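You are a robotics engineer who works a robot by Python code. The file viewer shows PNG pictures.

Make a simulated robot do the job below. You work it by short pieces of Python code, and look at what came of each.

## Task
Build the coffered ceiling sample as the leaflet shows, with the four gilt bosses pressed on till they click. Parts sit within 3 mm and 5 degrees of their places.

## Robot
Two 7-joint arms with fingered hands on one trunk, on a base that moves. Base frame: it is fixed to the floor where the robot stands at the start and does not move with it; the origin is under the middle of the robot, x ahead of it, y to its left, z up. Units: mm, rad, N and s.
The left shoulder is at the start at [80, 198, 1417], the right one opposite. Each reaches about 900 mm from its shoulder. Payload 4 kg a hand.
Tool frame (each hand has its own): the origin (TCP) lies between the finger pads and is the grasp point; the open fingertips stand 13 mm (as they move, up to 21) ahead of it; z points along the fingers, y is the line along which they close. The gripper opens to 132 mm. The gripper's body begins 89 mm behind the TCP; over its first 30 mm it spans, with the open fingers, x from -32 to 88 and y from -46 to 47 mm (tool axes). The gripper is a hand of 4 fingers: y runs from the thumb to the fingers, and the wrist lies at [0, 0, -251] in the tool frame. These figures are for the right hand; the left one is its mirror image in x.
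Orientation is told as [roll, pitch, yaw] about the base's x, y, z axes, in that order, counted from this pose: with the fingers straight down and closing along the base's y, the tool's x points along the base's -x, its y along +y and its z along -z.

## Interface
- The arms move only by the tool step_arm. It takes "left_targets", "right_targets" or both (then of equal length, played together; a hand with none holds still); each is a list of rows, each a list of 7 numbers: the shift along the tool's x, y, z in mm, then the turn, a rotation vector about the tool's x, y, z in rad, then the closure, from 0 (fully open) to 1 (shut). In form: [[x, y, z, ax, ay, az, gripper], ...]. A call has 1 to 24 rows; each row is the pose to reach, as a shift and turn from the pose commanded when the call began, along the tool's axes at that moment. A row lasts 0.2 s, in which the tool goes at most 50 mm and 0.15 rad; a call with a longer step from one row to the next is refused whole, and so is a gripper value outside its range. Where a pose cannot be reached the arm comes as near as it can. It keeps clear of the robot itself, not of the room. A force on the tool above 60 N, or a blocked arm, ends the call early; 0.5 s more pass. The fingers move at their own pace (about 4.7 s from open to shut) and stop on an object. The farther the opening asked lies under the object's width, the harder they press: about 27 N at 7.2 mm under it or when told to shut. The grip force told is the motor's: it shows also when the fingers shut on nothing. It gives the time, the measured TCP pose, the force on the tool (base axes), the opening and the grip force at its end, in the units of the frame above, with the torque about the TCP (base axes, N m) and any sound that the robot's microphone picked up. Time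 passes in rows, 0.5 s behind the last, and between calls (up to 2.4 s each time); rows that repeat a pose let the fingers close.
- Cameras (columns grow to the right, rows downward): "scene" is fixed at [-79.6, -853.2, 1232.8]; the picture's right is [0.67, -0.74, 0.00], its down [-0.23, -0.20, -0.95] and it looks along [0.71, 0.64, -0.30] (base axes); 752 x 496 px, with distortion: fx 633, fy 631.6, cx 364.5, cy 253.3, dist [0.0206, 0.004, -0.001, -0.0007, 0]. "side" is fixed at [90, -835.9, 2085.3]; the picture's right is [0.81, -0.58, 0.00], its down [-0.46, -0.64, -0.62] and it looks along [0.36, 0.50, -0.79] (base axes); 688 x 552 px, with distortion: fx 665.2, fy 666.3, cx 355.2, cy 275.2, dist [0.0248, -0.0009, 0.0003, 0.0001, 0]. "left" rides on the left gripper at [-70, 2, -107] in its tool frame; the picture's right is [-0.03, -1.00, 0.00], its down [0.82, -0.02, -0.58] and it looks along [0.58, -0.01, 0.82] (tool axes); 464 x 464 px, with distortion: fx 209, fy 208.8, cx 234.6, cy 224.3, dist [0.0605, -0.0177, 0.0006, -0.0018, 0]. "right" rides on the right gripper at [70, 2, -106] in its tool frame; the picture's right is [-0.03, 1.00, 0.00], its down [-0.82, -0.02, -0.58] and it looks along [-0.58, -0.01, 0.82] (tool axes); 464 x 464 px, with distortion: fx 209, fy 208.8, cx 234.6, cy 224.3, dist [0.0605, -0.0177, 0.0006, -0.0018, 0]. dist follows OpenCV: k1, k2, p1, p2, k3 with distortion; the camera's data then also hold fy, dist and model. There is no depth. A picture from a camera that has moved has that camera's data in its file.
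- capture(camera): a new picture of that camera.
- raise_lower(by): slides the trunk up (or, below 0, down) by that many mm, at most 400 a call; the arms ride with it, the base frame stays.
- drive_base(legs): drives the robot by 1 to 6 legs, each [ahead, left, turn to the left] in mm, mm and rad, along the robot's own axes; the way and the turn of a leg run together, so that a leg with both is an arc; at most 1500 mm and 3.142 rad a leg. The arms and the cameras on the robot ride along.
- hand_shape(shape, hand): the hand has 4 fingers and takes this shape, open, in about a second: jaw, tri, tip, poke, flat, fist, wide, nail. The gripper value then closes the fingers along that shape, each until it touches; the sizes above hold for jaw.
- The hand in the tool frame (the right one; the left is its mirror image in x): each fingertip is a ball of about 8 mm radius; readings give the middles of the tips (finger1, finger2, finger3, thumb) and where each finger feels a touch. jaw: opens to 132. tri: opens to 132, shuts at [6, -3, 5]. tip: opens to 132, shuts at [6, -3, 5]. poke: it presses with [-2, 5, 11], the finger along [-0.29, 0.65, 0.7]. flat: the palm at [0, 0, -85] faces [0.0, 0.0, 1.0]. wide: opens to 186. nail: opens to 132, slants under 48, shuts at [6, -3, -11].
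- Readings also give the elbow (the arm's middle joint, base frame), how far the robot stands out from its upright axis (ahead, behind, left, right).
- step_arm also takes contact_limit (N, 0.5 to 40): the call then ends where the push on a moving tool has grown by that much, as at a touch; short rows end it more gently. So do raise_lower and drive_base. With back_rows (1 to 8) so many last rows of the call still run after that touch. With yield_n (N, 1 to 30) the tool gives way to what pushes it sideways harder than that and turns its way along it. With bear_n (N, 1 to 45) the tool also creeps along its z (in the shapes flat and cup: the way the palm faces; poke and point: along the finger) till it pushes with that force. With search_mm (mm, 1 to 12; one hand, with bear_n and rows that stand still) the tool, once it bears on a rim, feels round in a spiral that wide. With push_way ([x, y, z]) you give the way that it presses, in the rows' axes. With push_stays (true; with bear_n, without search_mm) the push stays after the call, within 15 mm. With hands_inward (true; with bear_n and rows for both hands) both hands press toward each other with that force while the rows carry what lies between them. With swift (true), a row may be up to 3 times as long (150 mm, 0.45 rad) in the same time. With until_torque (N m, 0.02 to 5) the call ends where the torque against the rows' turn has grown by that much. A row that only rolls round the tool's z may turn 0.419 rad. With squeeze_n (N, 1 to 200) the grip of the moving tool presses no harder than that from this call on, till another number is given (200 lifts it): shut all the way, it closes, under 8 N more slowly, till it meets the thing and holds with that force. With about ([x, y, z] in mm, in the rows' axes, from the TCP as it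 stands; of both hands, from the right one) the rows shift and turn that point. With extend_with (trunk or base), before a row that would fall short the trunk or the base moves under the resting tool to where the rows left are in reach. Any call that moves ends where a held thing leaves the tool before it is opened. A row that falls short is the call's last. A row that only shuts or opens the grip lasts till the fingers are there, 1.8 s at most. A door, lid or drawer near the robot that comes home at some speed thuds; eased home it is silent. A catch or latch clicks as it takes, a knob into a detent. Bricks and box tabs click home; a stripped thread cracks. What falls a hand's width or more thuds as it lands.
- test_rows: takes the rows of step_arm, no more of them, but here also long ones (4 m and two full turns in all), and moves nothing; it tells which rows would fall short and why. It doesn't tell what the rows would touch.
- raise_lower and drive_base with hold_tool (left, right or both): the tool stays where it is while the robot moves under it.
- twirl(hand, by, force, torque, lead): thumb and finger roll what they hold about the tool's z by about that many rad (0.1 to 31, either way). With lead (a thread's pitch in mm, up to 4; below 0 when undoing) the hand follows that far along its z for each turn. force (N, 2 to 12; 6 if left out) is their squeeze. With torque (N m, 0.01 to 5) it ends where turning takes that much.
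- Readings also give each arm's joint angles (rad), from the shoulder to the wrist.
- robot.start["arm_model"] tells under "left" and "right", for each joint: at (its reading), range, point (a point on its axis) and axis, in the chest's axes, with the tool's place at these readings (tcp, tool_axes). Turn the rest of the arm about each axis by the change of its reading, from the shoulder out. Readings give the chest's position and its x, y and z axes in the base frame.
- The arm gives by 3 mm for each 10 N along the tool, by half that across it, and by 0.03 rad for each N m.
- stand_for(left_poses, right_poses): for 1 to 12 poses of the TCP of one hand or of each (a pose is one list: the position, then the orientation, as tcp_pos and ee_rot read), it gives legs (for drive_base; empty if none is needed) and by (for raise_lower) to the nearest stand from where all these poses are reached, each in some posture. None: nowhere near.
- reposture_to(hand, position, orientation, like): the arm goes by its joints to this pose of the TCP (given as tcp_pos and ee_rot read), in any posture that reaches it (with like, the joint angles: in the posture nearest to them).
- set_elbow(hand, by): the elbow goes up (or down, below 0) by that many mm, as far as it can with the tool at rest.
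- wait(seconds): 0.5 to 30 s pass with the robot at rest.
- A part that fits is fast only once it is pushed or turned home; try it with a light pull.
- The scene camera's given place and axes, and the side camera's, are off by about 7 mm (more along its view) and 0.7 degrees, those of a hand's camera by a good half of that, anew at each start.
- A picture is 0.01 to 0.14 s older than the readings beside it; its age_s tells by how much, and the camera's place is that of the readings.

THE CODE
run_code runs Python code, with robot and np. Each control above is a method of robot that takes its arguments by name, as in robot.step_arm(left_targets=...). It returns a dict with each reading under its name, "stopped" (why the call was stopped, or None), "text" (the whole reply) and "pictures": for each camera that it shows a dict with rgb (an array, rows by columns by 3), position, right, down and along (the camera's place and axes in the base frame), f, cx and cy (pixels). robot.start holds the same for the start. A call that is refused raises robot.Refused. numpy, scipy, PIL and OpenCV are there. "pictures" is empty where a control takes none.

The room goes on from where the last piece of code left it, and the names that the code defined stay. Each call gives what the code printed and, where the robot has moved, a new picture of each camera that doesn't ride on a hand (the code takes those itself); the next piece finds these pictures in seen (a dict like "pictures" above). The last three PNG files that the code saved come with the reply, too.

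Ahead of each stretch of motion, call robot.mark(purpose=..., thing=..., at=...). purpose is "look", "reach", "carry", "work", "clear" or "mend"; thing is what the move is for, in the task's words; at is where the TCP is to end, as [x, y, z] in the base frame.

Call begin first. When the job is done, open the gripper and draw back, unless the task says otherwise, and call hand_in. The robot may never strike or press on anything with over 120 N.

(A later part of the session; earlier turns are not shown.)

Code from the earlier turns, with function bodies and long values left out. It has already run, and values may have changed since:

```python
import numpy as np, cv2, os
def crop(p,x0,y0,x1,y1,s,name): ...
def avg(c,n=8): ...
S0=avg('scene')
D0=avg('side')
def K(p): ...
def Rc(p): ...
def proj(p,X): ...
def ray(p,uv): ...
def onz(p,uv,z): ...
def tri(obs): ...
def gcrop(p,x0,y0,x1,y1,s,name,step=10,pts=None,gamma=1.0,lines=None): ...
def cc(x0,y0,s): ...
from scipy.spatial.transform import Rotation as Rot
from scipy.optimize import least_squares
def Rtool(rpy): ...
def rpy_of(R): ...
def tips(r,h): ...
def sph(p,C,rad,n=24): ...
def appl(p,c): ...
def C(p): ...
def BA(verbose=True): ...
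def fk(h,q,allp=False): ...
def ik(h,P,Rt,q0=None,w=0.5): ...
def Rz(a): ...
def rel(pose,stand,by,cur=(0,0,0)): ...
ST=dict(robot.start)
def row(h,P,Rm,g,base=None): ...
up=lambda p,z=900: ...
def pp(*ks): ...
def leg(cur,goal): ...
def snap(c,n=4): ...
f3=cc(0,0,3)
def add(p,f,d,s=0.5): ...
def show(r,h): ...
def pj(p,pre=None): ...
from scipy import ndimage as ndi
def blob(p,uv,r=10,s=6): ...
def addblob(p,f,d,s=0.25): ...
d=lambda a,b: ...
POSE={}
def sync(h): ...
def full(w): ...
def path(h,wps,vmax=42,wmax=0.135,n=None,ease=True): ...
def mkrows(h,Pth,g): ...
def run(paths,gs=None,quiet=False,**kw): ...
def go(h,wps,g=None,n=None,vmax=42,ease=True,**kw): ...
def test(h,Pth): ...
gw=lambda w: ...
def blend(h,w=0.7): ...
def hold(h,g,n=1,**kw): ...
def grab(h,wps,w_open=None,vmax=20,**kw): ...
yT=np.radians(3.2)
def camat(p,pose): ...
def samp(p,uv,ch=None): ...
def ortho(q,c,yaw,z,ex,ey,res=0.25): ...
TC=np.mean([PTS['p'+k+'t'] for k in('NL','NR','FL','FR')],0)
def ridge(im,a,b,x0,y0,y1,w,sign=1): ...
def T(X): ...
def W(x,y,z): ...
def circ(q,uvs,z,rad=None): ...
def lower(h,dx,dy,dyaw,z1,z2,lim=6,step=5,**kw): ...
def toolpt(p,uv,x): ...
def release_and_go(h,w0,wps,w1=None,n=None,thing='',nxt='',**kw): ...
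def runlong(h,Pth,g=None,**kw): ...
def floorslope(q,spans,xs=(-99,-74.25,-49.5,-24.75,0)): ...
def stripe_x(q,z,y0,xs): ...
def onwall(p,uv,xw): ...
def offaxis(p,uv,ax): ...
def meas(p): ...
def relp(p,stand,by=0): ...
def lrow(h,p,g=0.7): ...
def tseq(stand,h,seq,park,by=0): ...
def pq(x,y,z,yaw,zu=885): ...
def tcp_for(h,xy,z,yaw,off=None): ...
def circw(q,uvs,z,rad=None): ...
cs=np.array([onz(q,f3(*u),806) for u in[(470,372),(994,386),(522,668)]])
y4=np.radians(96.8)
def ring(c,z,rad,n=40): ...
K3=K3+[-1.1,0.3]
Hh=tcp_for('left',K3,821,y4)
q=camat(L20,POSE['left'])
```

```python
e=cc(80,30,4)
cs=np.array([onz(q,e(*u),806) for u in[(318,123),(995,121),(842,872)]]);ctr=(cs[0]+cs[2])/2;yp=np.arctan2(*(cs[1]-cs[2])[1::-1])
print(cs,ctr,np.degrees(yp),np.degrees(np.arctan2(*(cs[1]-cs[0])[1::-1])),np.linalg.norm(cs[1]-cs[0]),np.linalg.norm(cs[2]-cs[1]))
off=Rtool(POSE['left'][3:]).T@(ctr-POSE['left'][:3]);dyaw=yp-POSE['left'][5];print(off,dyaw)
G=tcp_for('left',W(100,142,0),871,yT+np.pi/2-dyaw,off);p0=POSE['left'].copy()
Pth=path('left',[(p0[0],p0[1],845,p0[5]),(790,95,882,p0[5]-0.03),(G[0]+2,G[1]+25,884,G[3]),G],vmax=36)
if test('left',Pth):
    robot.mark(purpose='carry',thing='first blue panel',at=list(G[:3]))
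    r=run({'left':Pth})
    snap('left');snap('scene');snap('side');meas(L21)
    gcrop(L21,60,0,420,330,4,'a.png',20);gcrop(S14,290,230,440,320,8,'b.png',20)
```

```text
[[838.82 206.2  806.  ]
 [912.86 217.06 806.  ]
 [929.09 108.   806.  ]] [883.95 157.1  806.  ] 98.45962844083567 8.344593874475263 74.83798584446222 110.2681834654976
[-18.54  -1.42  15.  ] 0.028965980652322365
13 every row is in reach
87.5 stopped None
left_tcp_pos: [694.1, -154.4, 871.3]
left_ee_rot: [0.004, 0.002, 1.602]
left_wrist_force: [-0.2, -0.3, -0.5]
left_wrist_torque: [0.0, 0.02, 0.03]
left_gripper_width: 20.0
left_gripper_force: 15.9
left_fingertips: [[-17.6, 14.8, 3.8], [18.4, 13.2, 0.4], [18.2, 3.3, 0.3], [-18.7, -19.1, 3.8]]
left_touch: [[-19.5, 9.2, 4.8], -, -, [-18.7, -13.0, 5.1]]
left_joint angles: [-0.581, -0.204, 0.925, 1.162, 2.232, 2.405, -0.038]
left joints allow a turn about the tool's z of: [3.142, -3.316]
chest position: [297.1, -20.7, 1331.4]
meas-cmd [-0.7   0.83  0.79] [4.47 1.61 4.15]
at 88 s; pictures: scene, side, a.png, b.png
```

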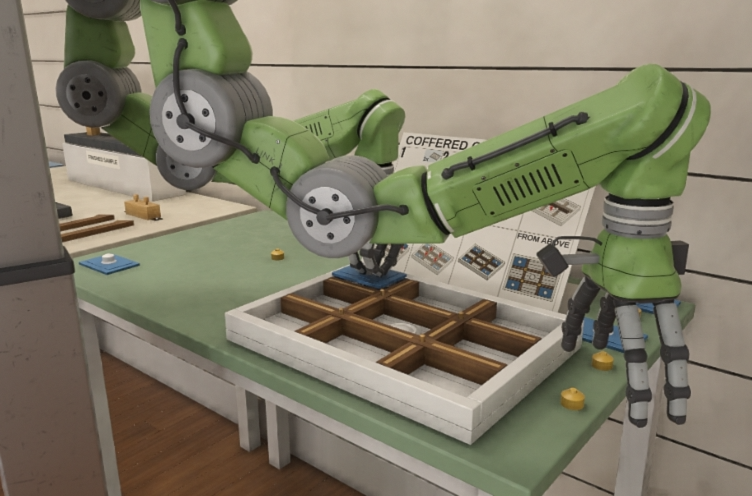

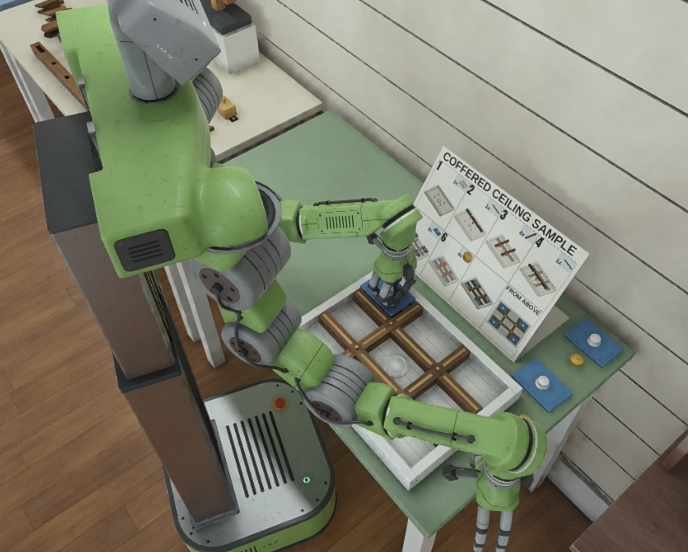

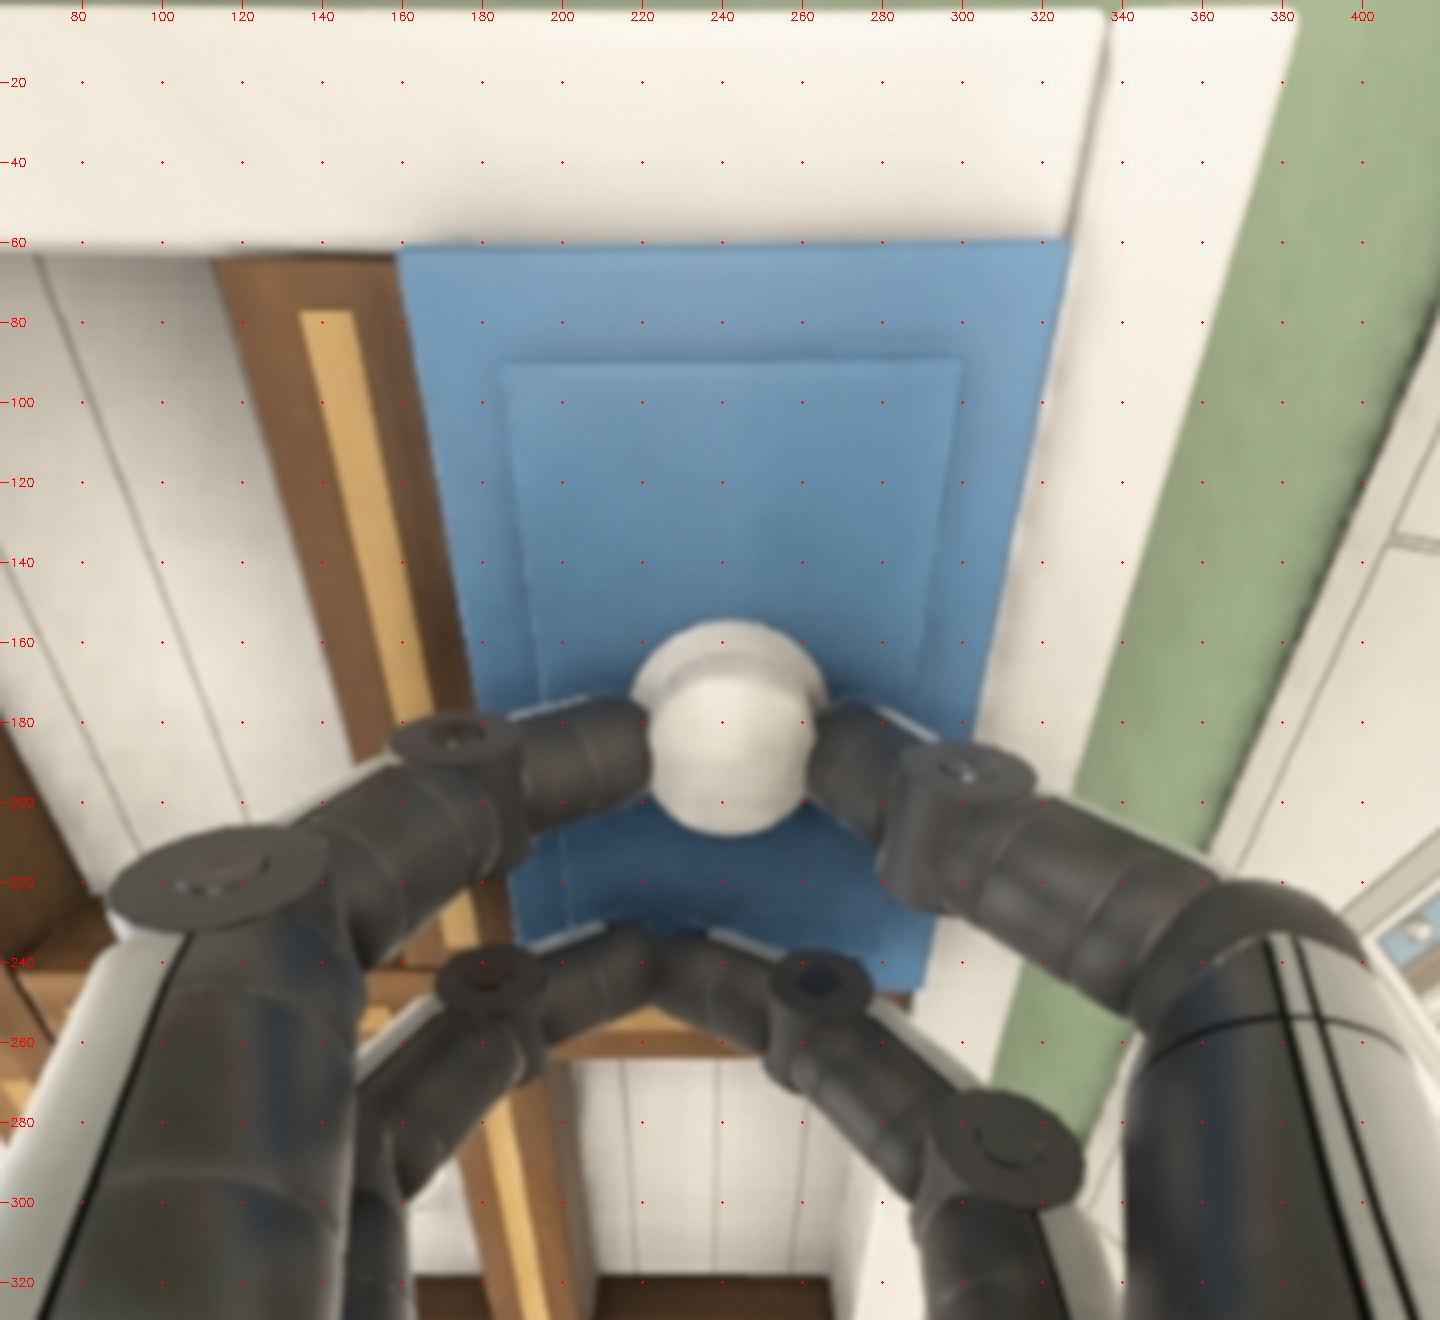

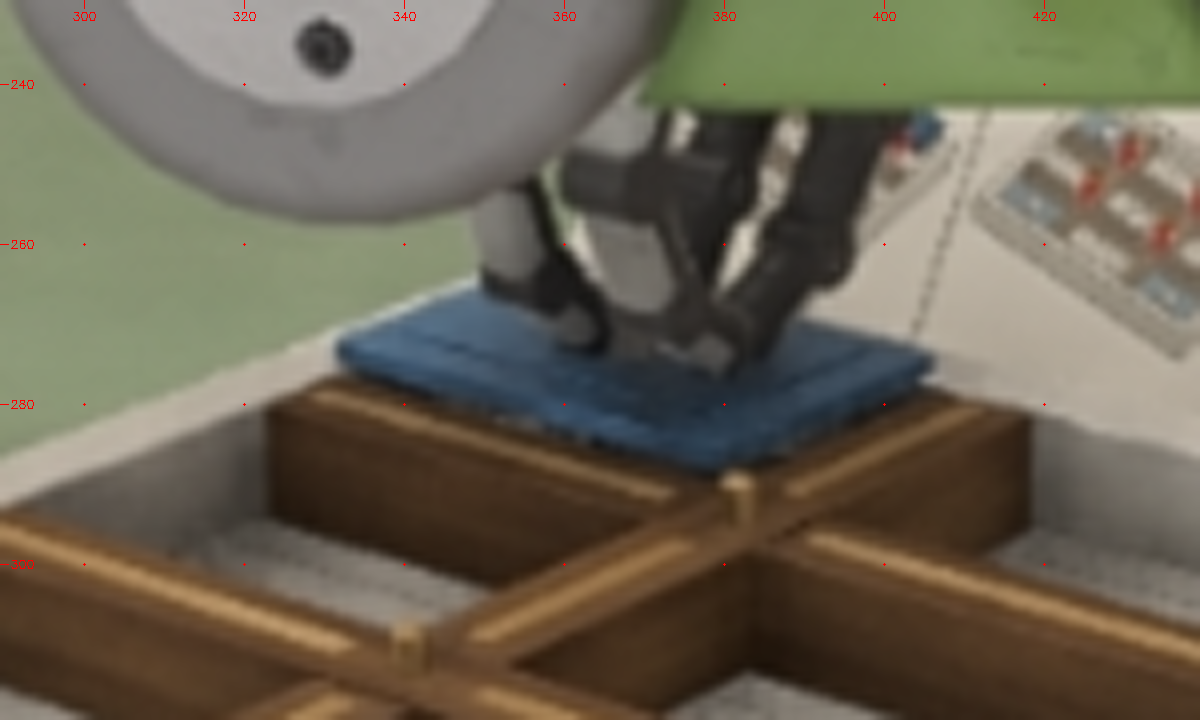

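```python
def edge(q,axis,c,spans,z,w=4,name='',kind='edge'):
    # line at tray coordinate axis=c; sampled at the given places along the other axis
    t=np.arange(-w,w+.01,0.1);out=[]
    for s in spans:
        A,B=np.meshgrid(c+t,s+np.arange(-2.5,2.6,0.5))
        xy=np.stack([A.ravel(),B.ravel()] if axis=='x' else [B.ravel(),A.ravel()],1)@Rz(yT).T+TC[:2]
        uv=proj(q,np.c_[xy,np.full(len(xy),z)]).reshape(A.shape+(2,))
        v=np.stack([samp(q,uv,k).mean(0) for k in range(3)])
        if kind=='edge':
            g=np.linalg.norm(ndi.gaussian_filter1d(v,3,axis=1,order=1,mode='nearest'),axis=0);out.append(c+t[np.argmax(g)])
        else:
            g=ndi.gaussian_filter1d(v[0],3,order=1,mode='nearest');out.append(c+(t[np.argmax(g)]+t[np.argmin(g)])/2)
    out=np.array(out);sl=np.polyfit(spans,out,1)[0] if len(spans)>1 else 0
    yaw=1000*(-sl if axis=='x' else sl)
    print(name,axis,out,'mean %.2f yaw %.1f'%(out.mean(),yaw));return out.mean(),yaw
q=camat(L21,POSE['left'])
edge(q,'x',62.5,[148,160,175,190],856,name='panel');edge(q,'x',137.5,[93,145,160,175,190],856,name='panel');edge(q,'y',197,[70,85,100,115,130],856,name='panel');edge(q,'y',87,[133],856,2.5,name='panel')
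edge(q,'x',50,[145,160,175,186,45,20,-10],845.5,6,'A stripe','ridge');edge(q,'x',159,[60,80,130,150,180,205],847.7,name='rim out')
edge(q,'y',218.5,[30,60,90,120,150],847.7,3,name='rim out');edge(q,'y',198.5,[10,25,44,55],847.7,3,name='rim in');edge(q,'y',63,[75,90,105],845.5,name='D far edge')
e=cc(60,0,4);print([T(onz(q,e(*u),847.7)) for u in[(1107,35),(1071,225),(914,1005)]])
```

```text
panel x [62. 62. 62. 62.] mean 62.00 yaw 0.0
panel x [137.4 137.4 137.4 137.4 137.3] mean 137.38 yaw 0.7
panel y [197.4 197.4 197.5 197.5 197.5] mean 197.46 yaw 2.0
panel y [86.9] mean 86.90 yaw 0.0
A stripe x [48.75 48.85 48.9  48.95 50.5  48.15 48.05] mean 48.88 yaw -1.5
rim out x [158.3 158.4 158.7 158.8 158.9 159. ] mean 158.68 yaw -4.9
rim out y [216.5 216.4 216.4 216.3 216.1] mean 216.34 yaw -3.0
rim in y [196.3 196.9 196.9 196.8] mean 196.73 yaw 10.0
D far edge y [59.4 59.4 59.4] mean 59.40 yaw 0.0
[array([139.16, 214.18, 847.7 ]), array([139.39, 198.83, 847.7 ]), array([139.13,  75.96, 847.7 ])]
at 88 s; pictures: none, as the robot has not moved
```

```python
robot.mark(purpose='carry',thing='first blue panel',at=[POSE['left'][0],POSE['left'][1]-2,839])
r=lower('left',0.2,-2.2,-0.003,869,835,lim=3.5,step=4)
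snap('left');snap('scene');meas(L22)
gcrop(L22,60,0,420,330,4,'a.png',20);gcrop(S15,290,230,440,320,8,'b.png',20)
```

```text
89.1 stopped stopped in row 5 (left hand): the force on the tool changed by as much as was asked; the commanded pose now lies on the row's line, as far along as the tool got
left_tcp_pos: [694.0, -156.9, 865.1]
left_ee_rot: [0.006, 0.0, 1.593]
left_wrist_force: [-0.2, 0.1, -1.8]
left_wrist_torque: [-0.01, 0.0, -0.01]
left_gripper_width: 20.0
left_gripper_force: 15.8
left_fingertips: [[-16.9, 13.6, 4.2], [18.4, 13.2, 0.4], [18.2, 3.3, 0.3], [-18.7, -19.1, 3.8]]
left_touch: [[-19.0, 10.1, 5.3], -, -, [-19.0, -14.1, 5.0]]
left_joint angles: [-0.586, -0.187, 0.897, 1.157, 2.251, 2.377, -0.023]
left joints allow a turn about the tool's z of: [3.142, -3.316]
chest position: [297.4, -21.2, 1331.4]
stopped in row 5 (left hand): the force on the tool changed by as much as was asked; the commanded pose now lies on the row's line, as far along as the tool got
meas-cmd [-0.18 -0.03 -0.77] [ 5.01  0.47 -1.75]
at 89 s; pictures: scene, side, a.png, b.png
```

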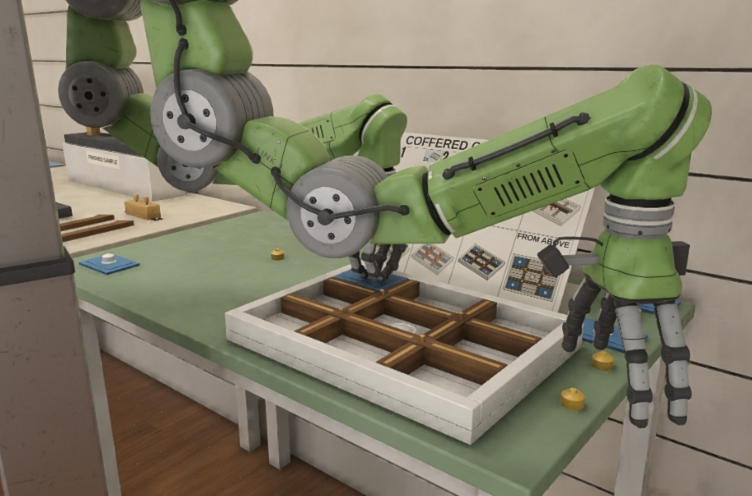

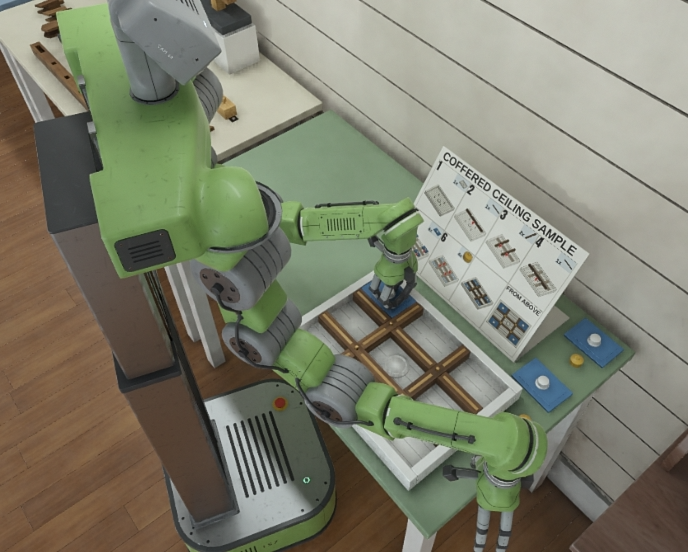

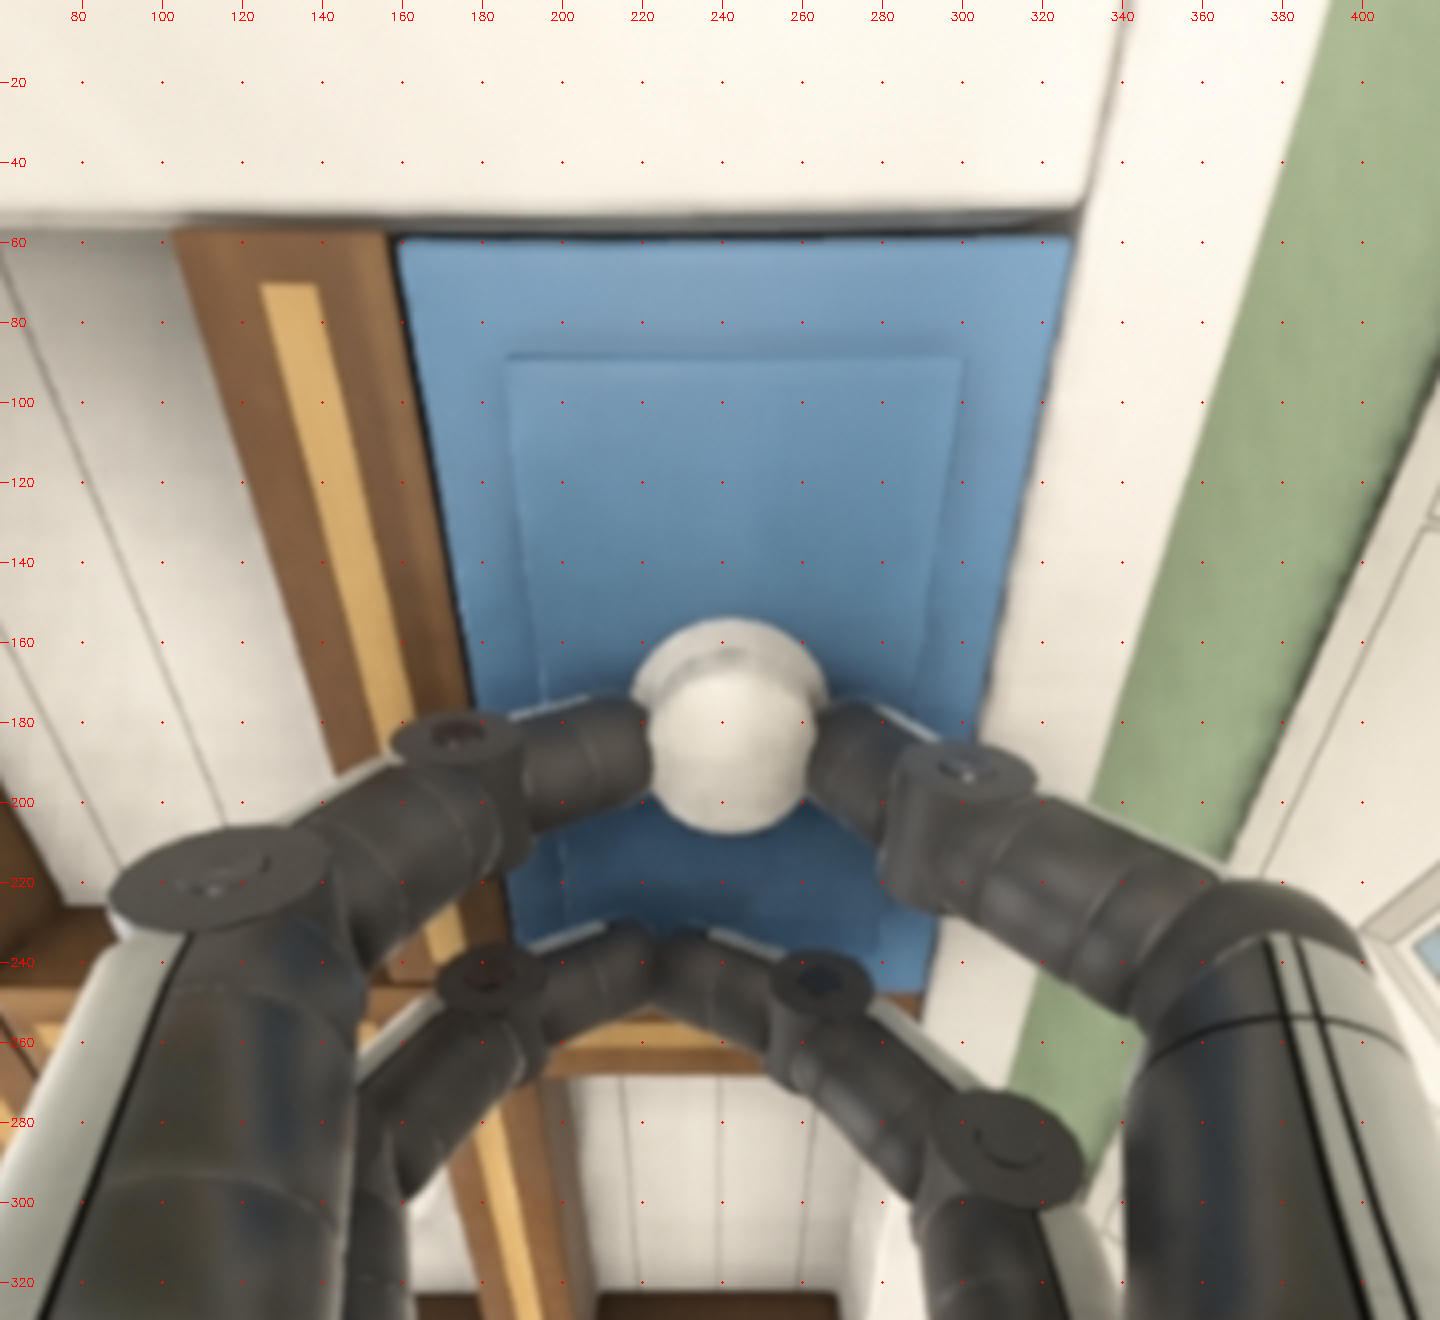

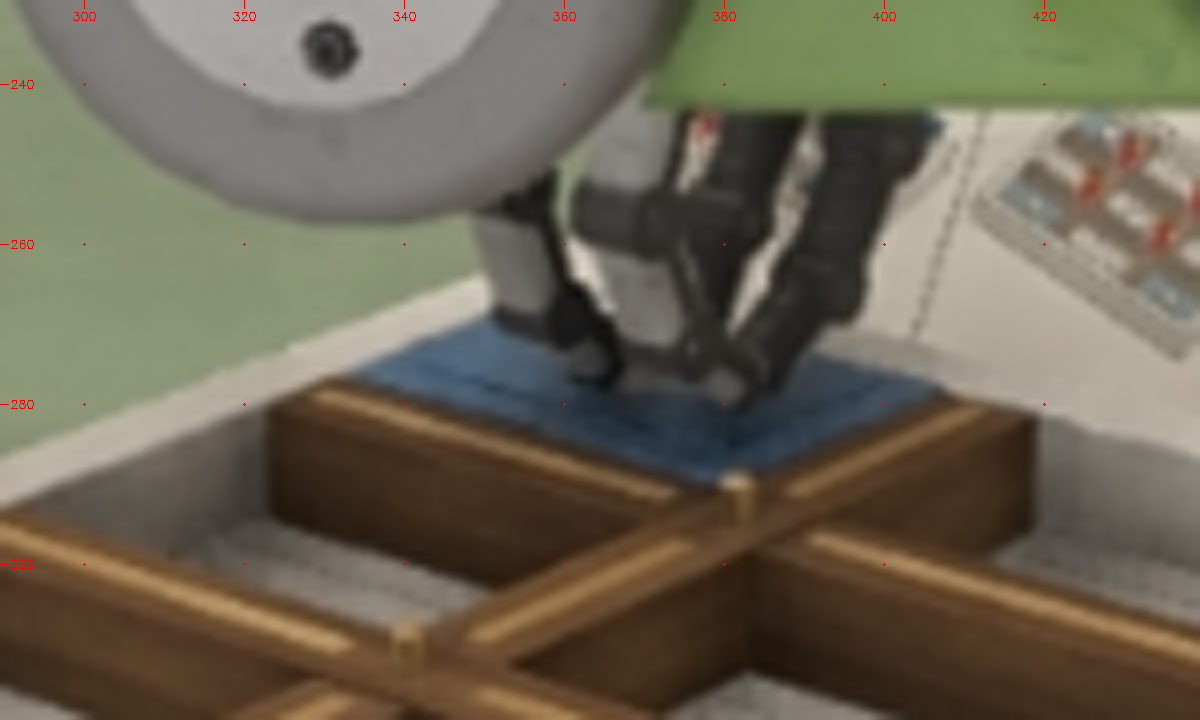

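```python
def pnp(q,uvs,sg,L=110,Wd=75,x0=None,inner=None):
    def pts(x):
        Rm=Rot.from_euler('xyz',x[3:]).as_matrix();Pl=np.array([[s[0]*Wd/2,s[1]*L/2,0] for s in sg])@Rm.T+x[:3]
        return Pl
    def f(x):
        Pl=pts(x);return np.r_[(proj(q,[W(*p) for p in Pl])-np.array(uvs)).ravel(),x[4]*20]
    s=least_squares(f,np.r_[T(POSE[q['cam']][:3])-[0,0,15],0,0,0]);return s.x[:3],np.degrees(s.x[3:]),s.fun
e=cc(60,0,4);sg=[(-1,1),(1,1),(1,-1)]
q21=camat(L21,full(G));print(pnp(q21,[e(395,247),e(1073,238),e(922,990)],sg))
q=camat(L22,POSE['left']);print(POSE['left'],pnp(q,[e(398,238),e(1074,235),e(923,992)],sg))
edge(q,'x',62.5,[148,160,175,190],849,name='panel');edge(q,'x',137.5,[93,145,160,175,190],849,name='panel');edge(q,'y',194,[70,85,100,115,130],849,1.8,name='panel');edge(q,'y',85,[133],849,2.5,name='panel')
for z in(845.5,847.5):
    edge(q,'x',50,[145,160,175,186,20,-10],z,6,'A stripe','ridge');edge(q,'x',37,[145,160,175,186],z,name='A near edge')
    edge(q,'y',61,[75,90,105],z,name='D far edge');edge(q,'y',72,[83,88],z,6,'D stripe','ridge')
edge(q,'y',198,[70,90,110,130],849,2,name='rim in')
S=C(S14);e2=cc(290,230,8)
def zat(p,uv,xy):
    d=ray(p,uv);t=((xy[:2]-p['position'][:2])@d[:2])/(d[:2]@d[:2]);X=p['position']+t*d;return T(X)
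print(zat(S,e2(336,345),W(62,199,0)),zat(S,e2(267,402),W(38,198,0)),zat(S,e2(270,515),W(38,198,0)),zat(S,e2(738,478),W(50,75,0)))
gcrop(L22,140,40,340,100,7,'a.png',10);gcrop(L22,250,200,320,280,12,'b.png',10)
```

```text
(array([ 99.77, 142.09, 855.72]), array([ 0.22, -0.58,  0.26]), array([-0.06, -0.12, -0.05,  0.15,  0.19, -0.06, -0.2 ]))
[ 694.54 -156.8   865.1     0.      0.      1.59] (array([100.13, 140.44, 850.12]), array([-0.87, -0.09, -0.23]), array([-0.01, -0.01, -0.01,  0.02,  0.02, -0.01, -0.03]))
panel x [62.2 62.2 62.4 62.4] mean 62.30 yaw -5.7
panel x [139.2 139.2 138.8 138.9 138.7] mean 138.96 yaw 5.1
panel y [195.4 195.3 195.4 195.4 195.3] mean 195.36 yaw -0.7
panel y [83.6] mean 83.60 yaw 0.0
A stripe x [47.85 47.85 47.85 47.9  47.95 47.85] mean 47.87 yaw 0.2
A near edge x [36.1 36.1 36.1 36. ] mean 36.08 yaw 2.0
D far edge y [57.5 57.5 57.5] mean 57.50 yaw 0.0
D stripe y [69.25 69.25] mean 69.25 yaw -0.0
A stripe x [48.65 48.65 48.7  48.65 48.65 48.6 ] mean 48.65 yaw -0.3
A near edge x [37.1 37.1 37.  37. ] mean 37.05 yaw 2.9
D far edge y [59.3 59.2 59. ] mean 59.17 yaw -10.0
D stripe y [70.75 70.7 ] mean 70.72 yaw -10.0
rim in y [197.7 197.7 197.8 197.8] mean 197.75 yaw 2.0
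[ 62.03 198.97 854.61] [ 38.32 197.68 848.36] [ 38.21 197.79 821.83] [ 49.69  75.38 856.84]
at 89 s; pictures: a.png, b.png
```

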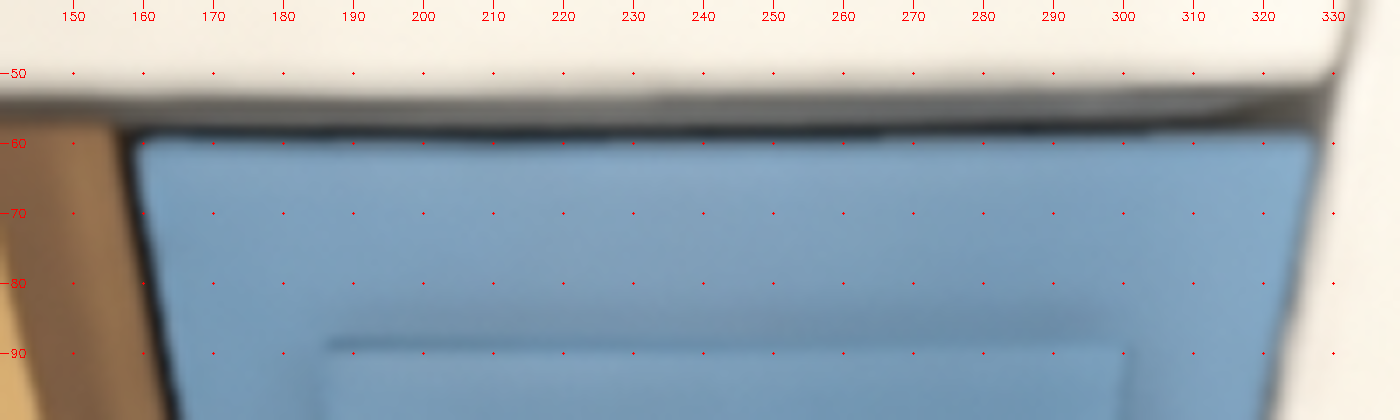

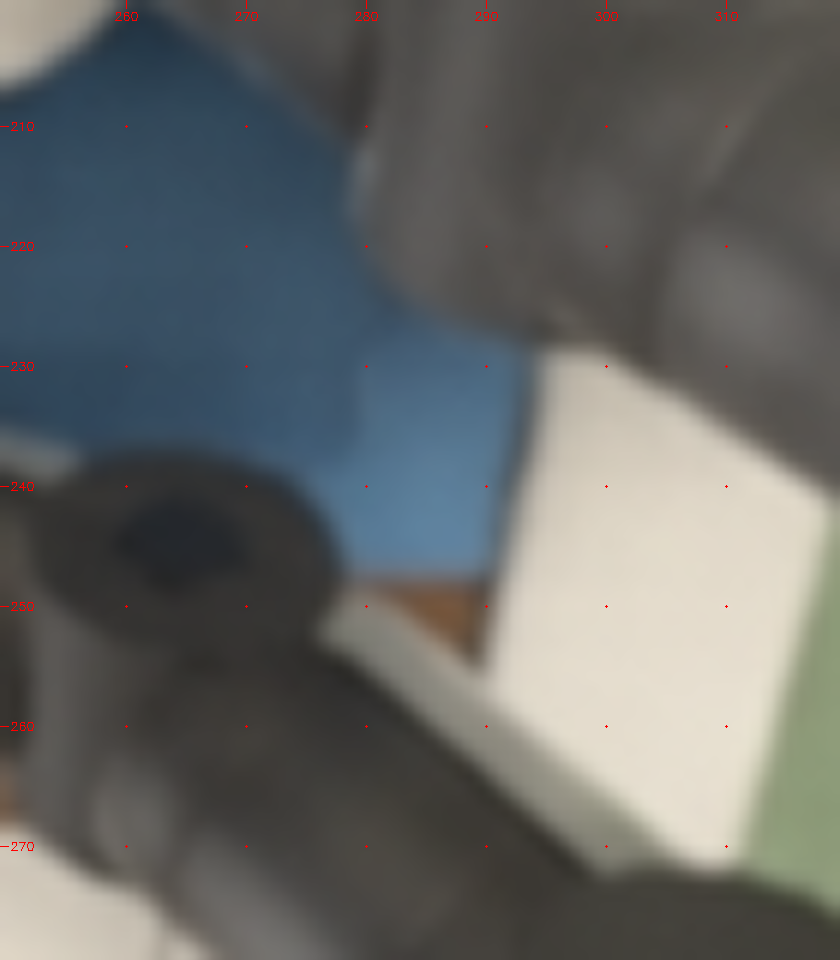

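```python
robot.mark(purpose='carry',thing='first blue panel',at=[POSE['left'][0],POSE['left'][1]+1,839])
r=lower('left',0.1,1.0,0.004,864.8,835,lim=3.5,step=4)
snap('left');snap('scene');meas(L23)
gcrop(L23,60,0,420,330,4,'a.png',20);gcrop(S16,290,230,440,320,8,'b.png',20)
```

```text
91.4 stopped stopped in row 9 (left hand): the force on the tool changed by as much as was asked; the commanded pose now lies on the row's line, as far along as the tool got
left_tcp_pos: [695.6, -155.8, 844.8]
left_ee_rot: [0.006, 0.0, 1.593]
left_wrist_force: [0.1, -0.7, 0.2]
left_wrist_torque: [-0.01, 0.06, -0.02]
left_gripper_width: 18.5
left_gripper_force: 10.4
left_fingertips: [[-17.8, 15.0, 4.8], [17.5, 14.1, 1.6], [18.4, 2.1, 0.9], [-17.7, -19.7, 5.2]]
left_touch: [[-19.1, 10.0, 5.2], -, -, [-18.2, -13.1, 4.6]]
left_joint angles: [-0.583, -0.171, 0.833, 1.164, 2.302, 2.306, 0.023]
left joints allow a turn about the tool's z of: [3.142, -3.142]
chest position: [298.2, -21.4, 1330.6]
stopped in row 9 (left hand): the force on the tool changed by as much as was asked; the commanded pose now lies on the row's line, as far along as the tool got
meas-cmd [ 0.   -0.37 -0.13] [ 6.19  0.37 -5.7 ]
at 91 s; pictures: scene, side, a.png, b.png
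```

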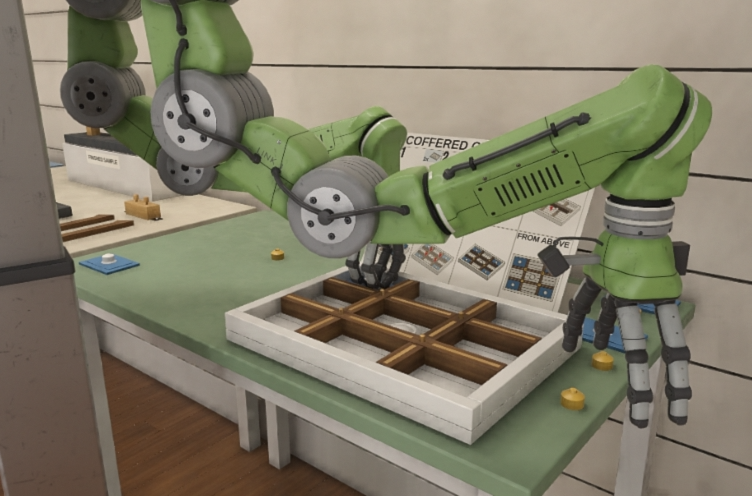

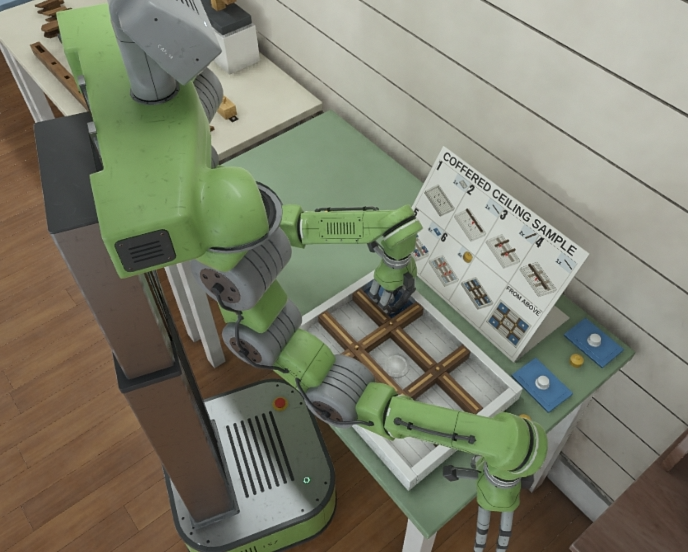

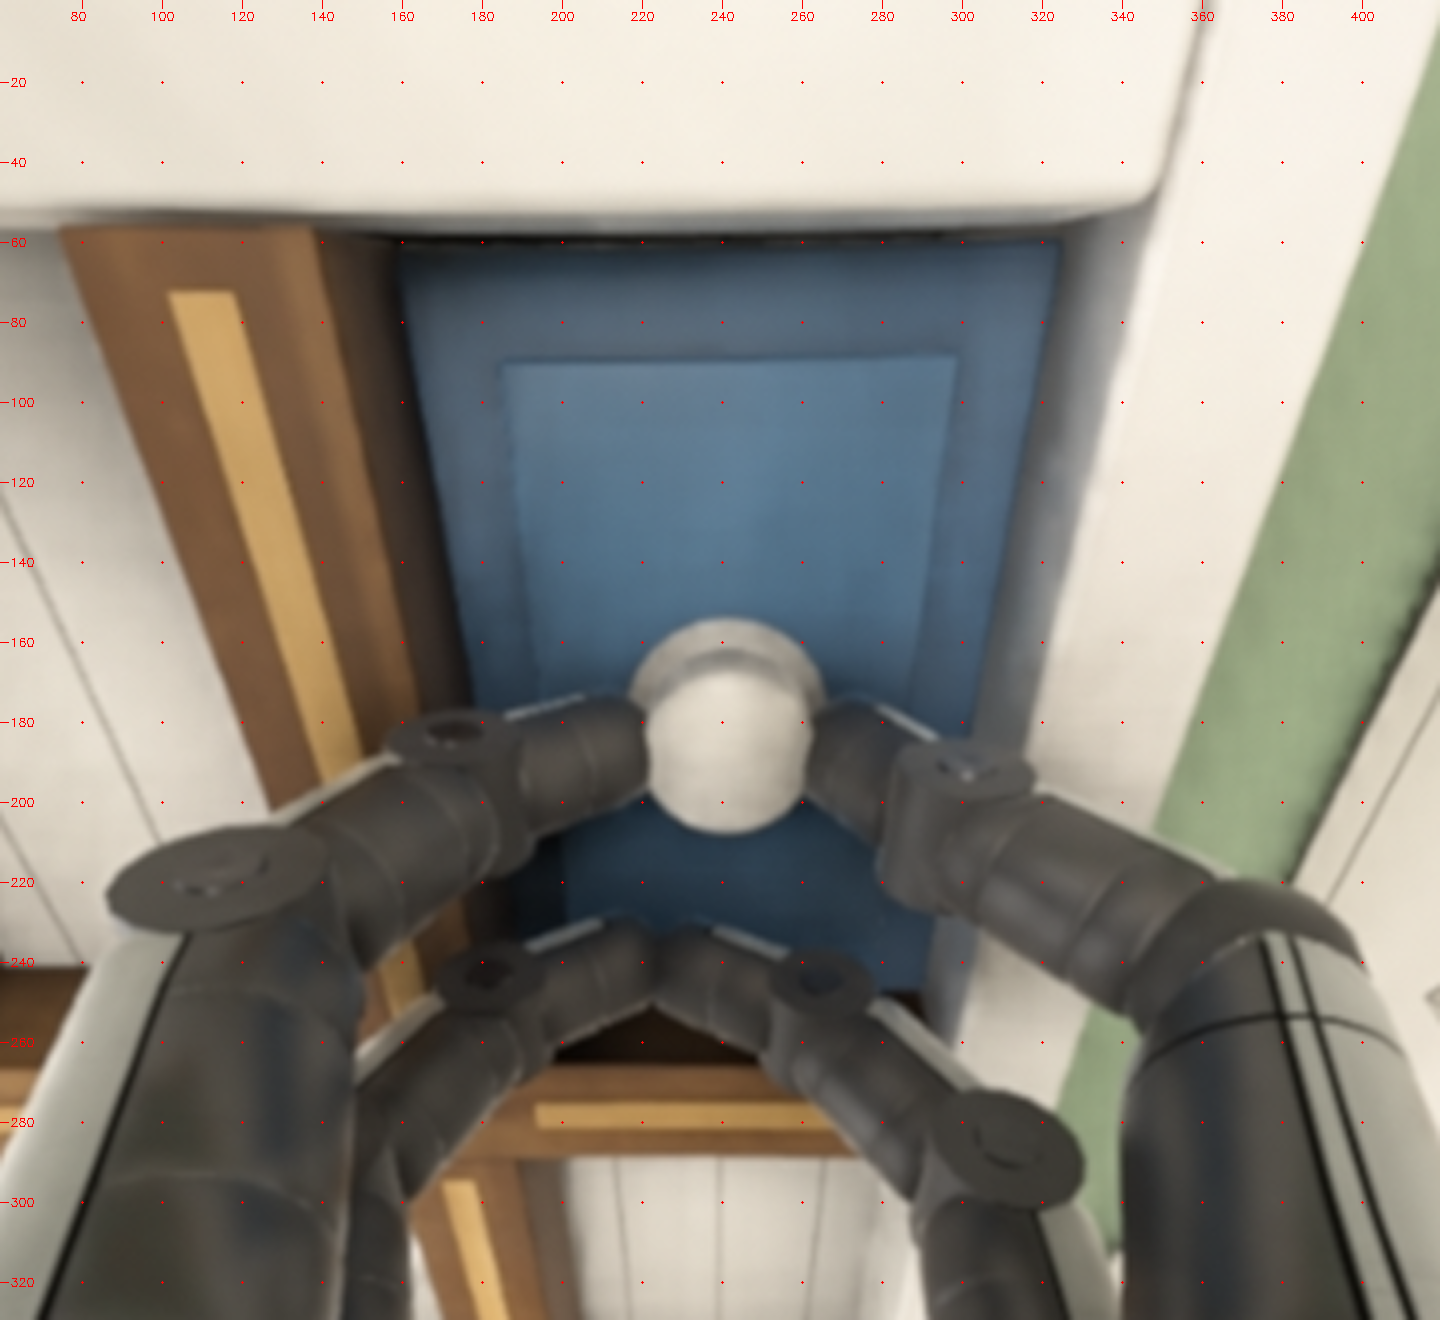

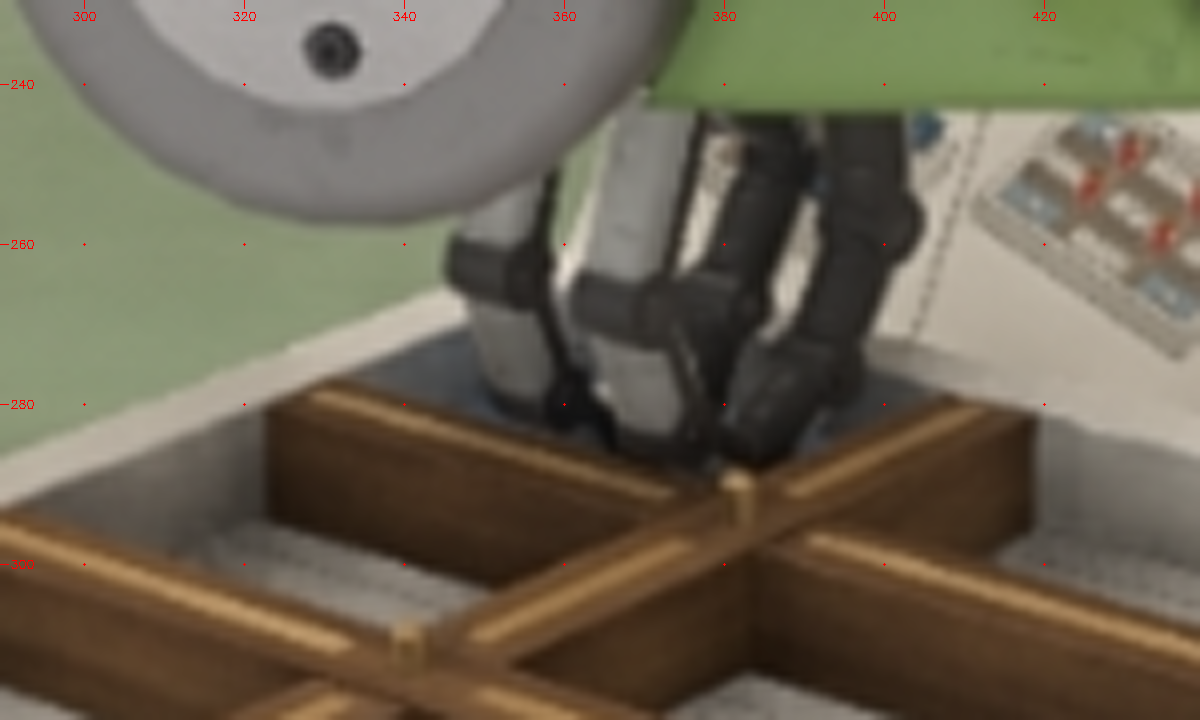

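```python
q=camat(L23,POSE['left'])
print(pnp(q,[e(396,243),e(1064,238),e(922,990)],sg))
def pnp2(q,uo,ui):
    pass
for z in(847.5,849.5,851.5):
    a=edge(q,'x',50,[150,160,175,186],z,6,'A stripe','ridge')[0];b=edge(q,'x',159,[140,160,180],z,name='rim out')[0];c=edge(q,'y',73,[80,100],z,6,'D stripe','ridge')[0];dd=edge(q,'y',197,[70,100],z,3,name='rim in')[0];print(z,b-a,dd-c)
for z in(820,823):
    print([T(onz(q,e(*u),z)) for u in[(622,1240),(722,1240),(822,1240),(20,545),(105,770),(40,890),(20,969)]])
```

```text
(array([ 99.82, 141.17, 829.07]), array([-1.29,  0.37,  0.21]), array([ 0.03,  0.06,  0.02, -0.08, -0.1 ,  0.04,  0.13]))
A stripe x [48.25 48.15 48.05 47.95] mean 48.10 yaw 8.1
rim out x [158.6 158.5 158.4] mean 158.50 yaw 5.0
D stripe y [71.4  71.35] mean 71.37 yaw -2.5
rim in y [197.5 196.3] mean 196.90 yaw -40.0
847.5 110.4 125.52500000000003
A stripe x [49.2  49.1  49.   48.95] mean 49.06 yaw 6.9
rim out x [157.4 157.3 157.2] mean 157.30 yaw 5.0
D stripe y [73.75 73.7 ] mean 73.72 yaw -2.5
rim in y [197.3 196.2] mean 196.75 yaw -36.7
849.5 108.23750000000003 123.02500000000003
A stripe x [50.15 50.05 49.95 49.9 ] mean 50.01 yaw 6.9
rim out x [156.2 156.1 156. ] mean 156.10 yaw 5.0
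D stripe y [75.75 75.75] mean 75.75 yaw -0.0
rim in y [197.2 196.1] mean 196.65 yaw -36.7
851.5 106.0875 120.9
[array([ 75.04,  -9.02, 820.  ]), array([101.24,  -9.  , 820.  ]), array([127.38,  -8.75, 820.  ]), array([ -0.79, 161.91, 820.  ]), array([ -3.73, 126.62, 820.  ]), array([-25.09, 102.21, 820.  ]), array([-37.12,  83.45, 820.  ])]
[array([ 75.54,  -4.39, 823.  ]), array([101.14,  -4.37, 823.  ]), array([126.67,  -4.13, 823.  ]), array([  1.47, 162.59, 823.  ]), array([ -1.41, 128.12, 823.  ]), array([-22.27, 104.26, 823.  ]), array([-34.02,  85.94, 823.  ])]
at 91 s; pictures: none, as the robot has not moved
```

```python
p0=POSE['left'].copy();POSE['left'][3]=0.004
def letgo(h,w,ztop,thing):
    p0=POSE[h].copy();robot.mark(purpose='clear',thing=thing,at=[p0[0],p0[1],ztop])
    zs=[p0[2]+0.3,p0[2]+1.2,p0[2]+2.5,p0[2]+5,p0[2]+12,p0[2]+25,(p0[2]+25+2*ztop)/3,ztop]
    Pth=np.array([np.r_[p0[:2],z,p0[3:]] for z in zs]);Pth[-2:,3:5]=0
    return run({h:Pth},{h:[gw(w)]*5+[gw(37)]*3})
r=letgo('left',28,888,'first blue panel')
snap('left');snap('right');snap('side');meas(L24)
gcrop(L24,60,0,420,330,4,'a.png',20,gamma=0.8);gcrop(R3,0,0,464,400,3,'b.png',20,gamma=0.7);gcrop(D0,520,400,688,552,5,'c.png',20,gamma=0.7)
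```

```text
94.2 stopped None
left_tcp_pos: [693.2, -155.5, 888.1]
left_ee_rot: [-0.002, -0.001, 1.6]
left_wrist_force: [0.3, 0.4, 0.4]
left_wrist_torque: [0.0, -0.01, 0.0]
left_gripper_width: 35.7
left_gripper_force: 0.0
left_fingertips: [[-17.7, 25.7, 5.0], [18.4, 25.1, 5.2], [17.0, -26.0, 4.9], [-18.2, -26.0, 4.9]]
left_joint angles: [-0.588, -0.209, 0.977, 1.152, 2.178, 2.47, -0.084]
left joints allow a turn about the tool's z of: [3.142, -3.316]
chest position: [297.7, -21.1, 1330.7]
meas-cmd [-1.8  -0.26  0.26] [-1.56 -1.04  0.65]
at 94 s; pictures: scene, side, a.png, b.png, c.png
```

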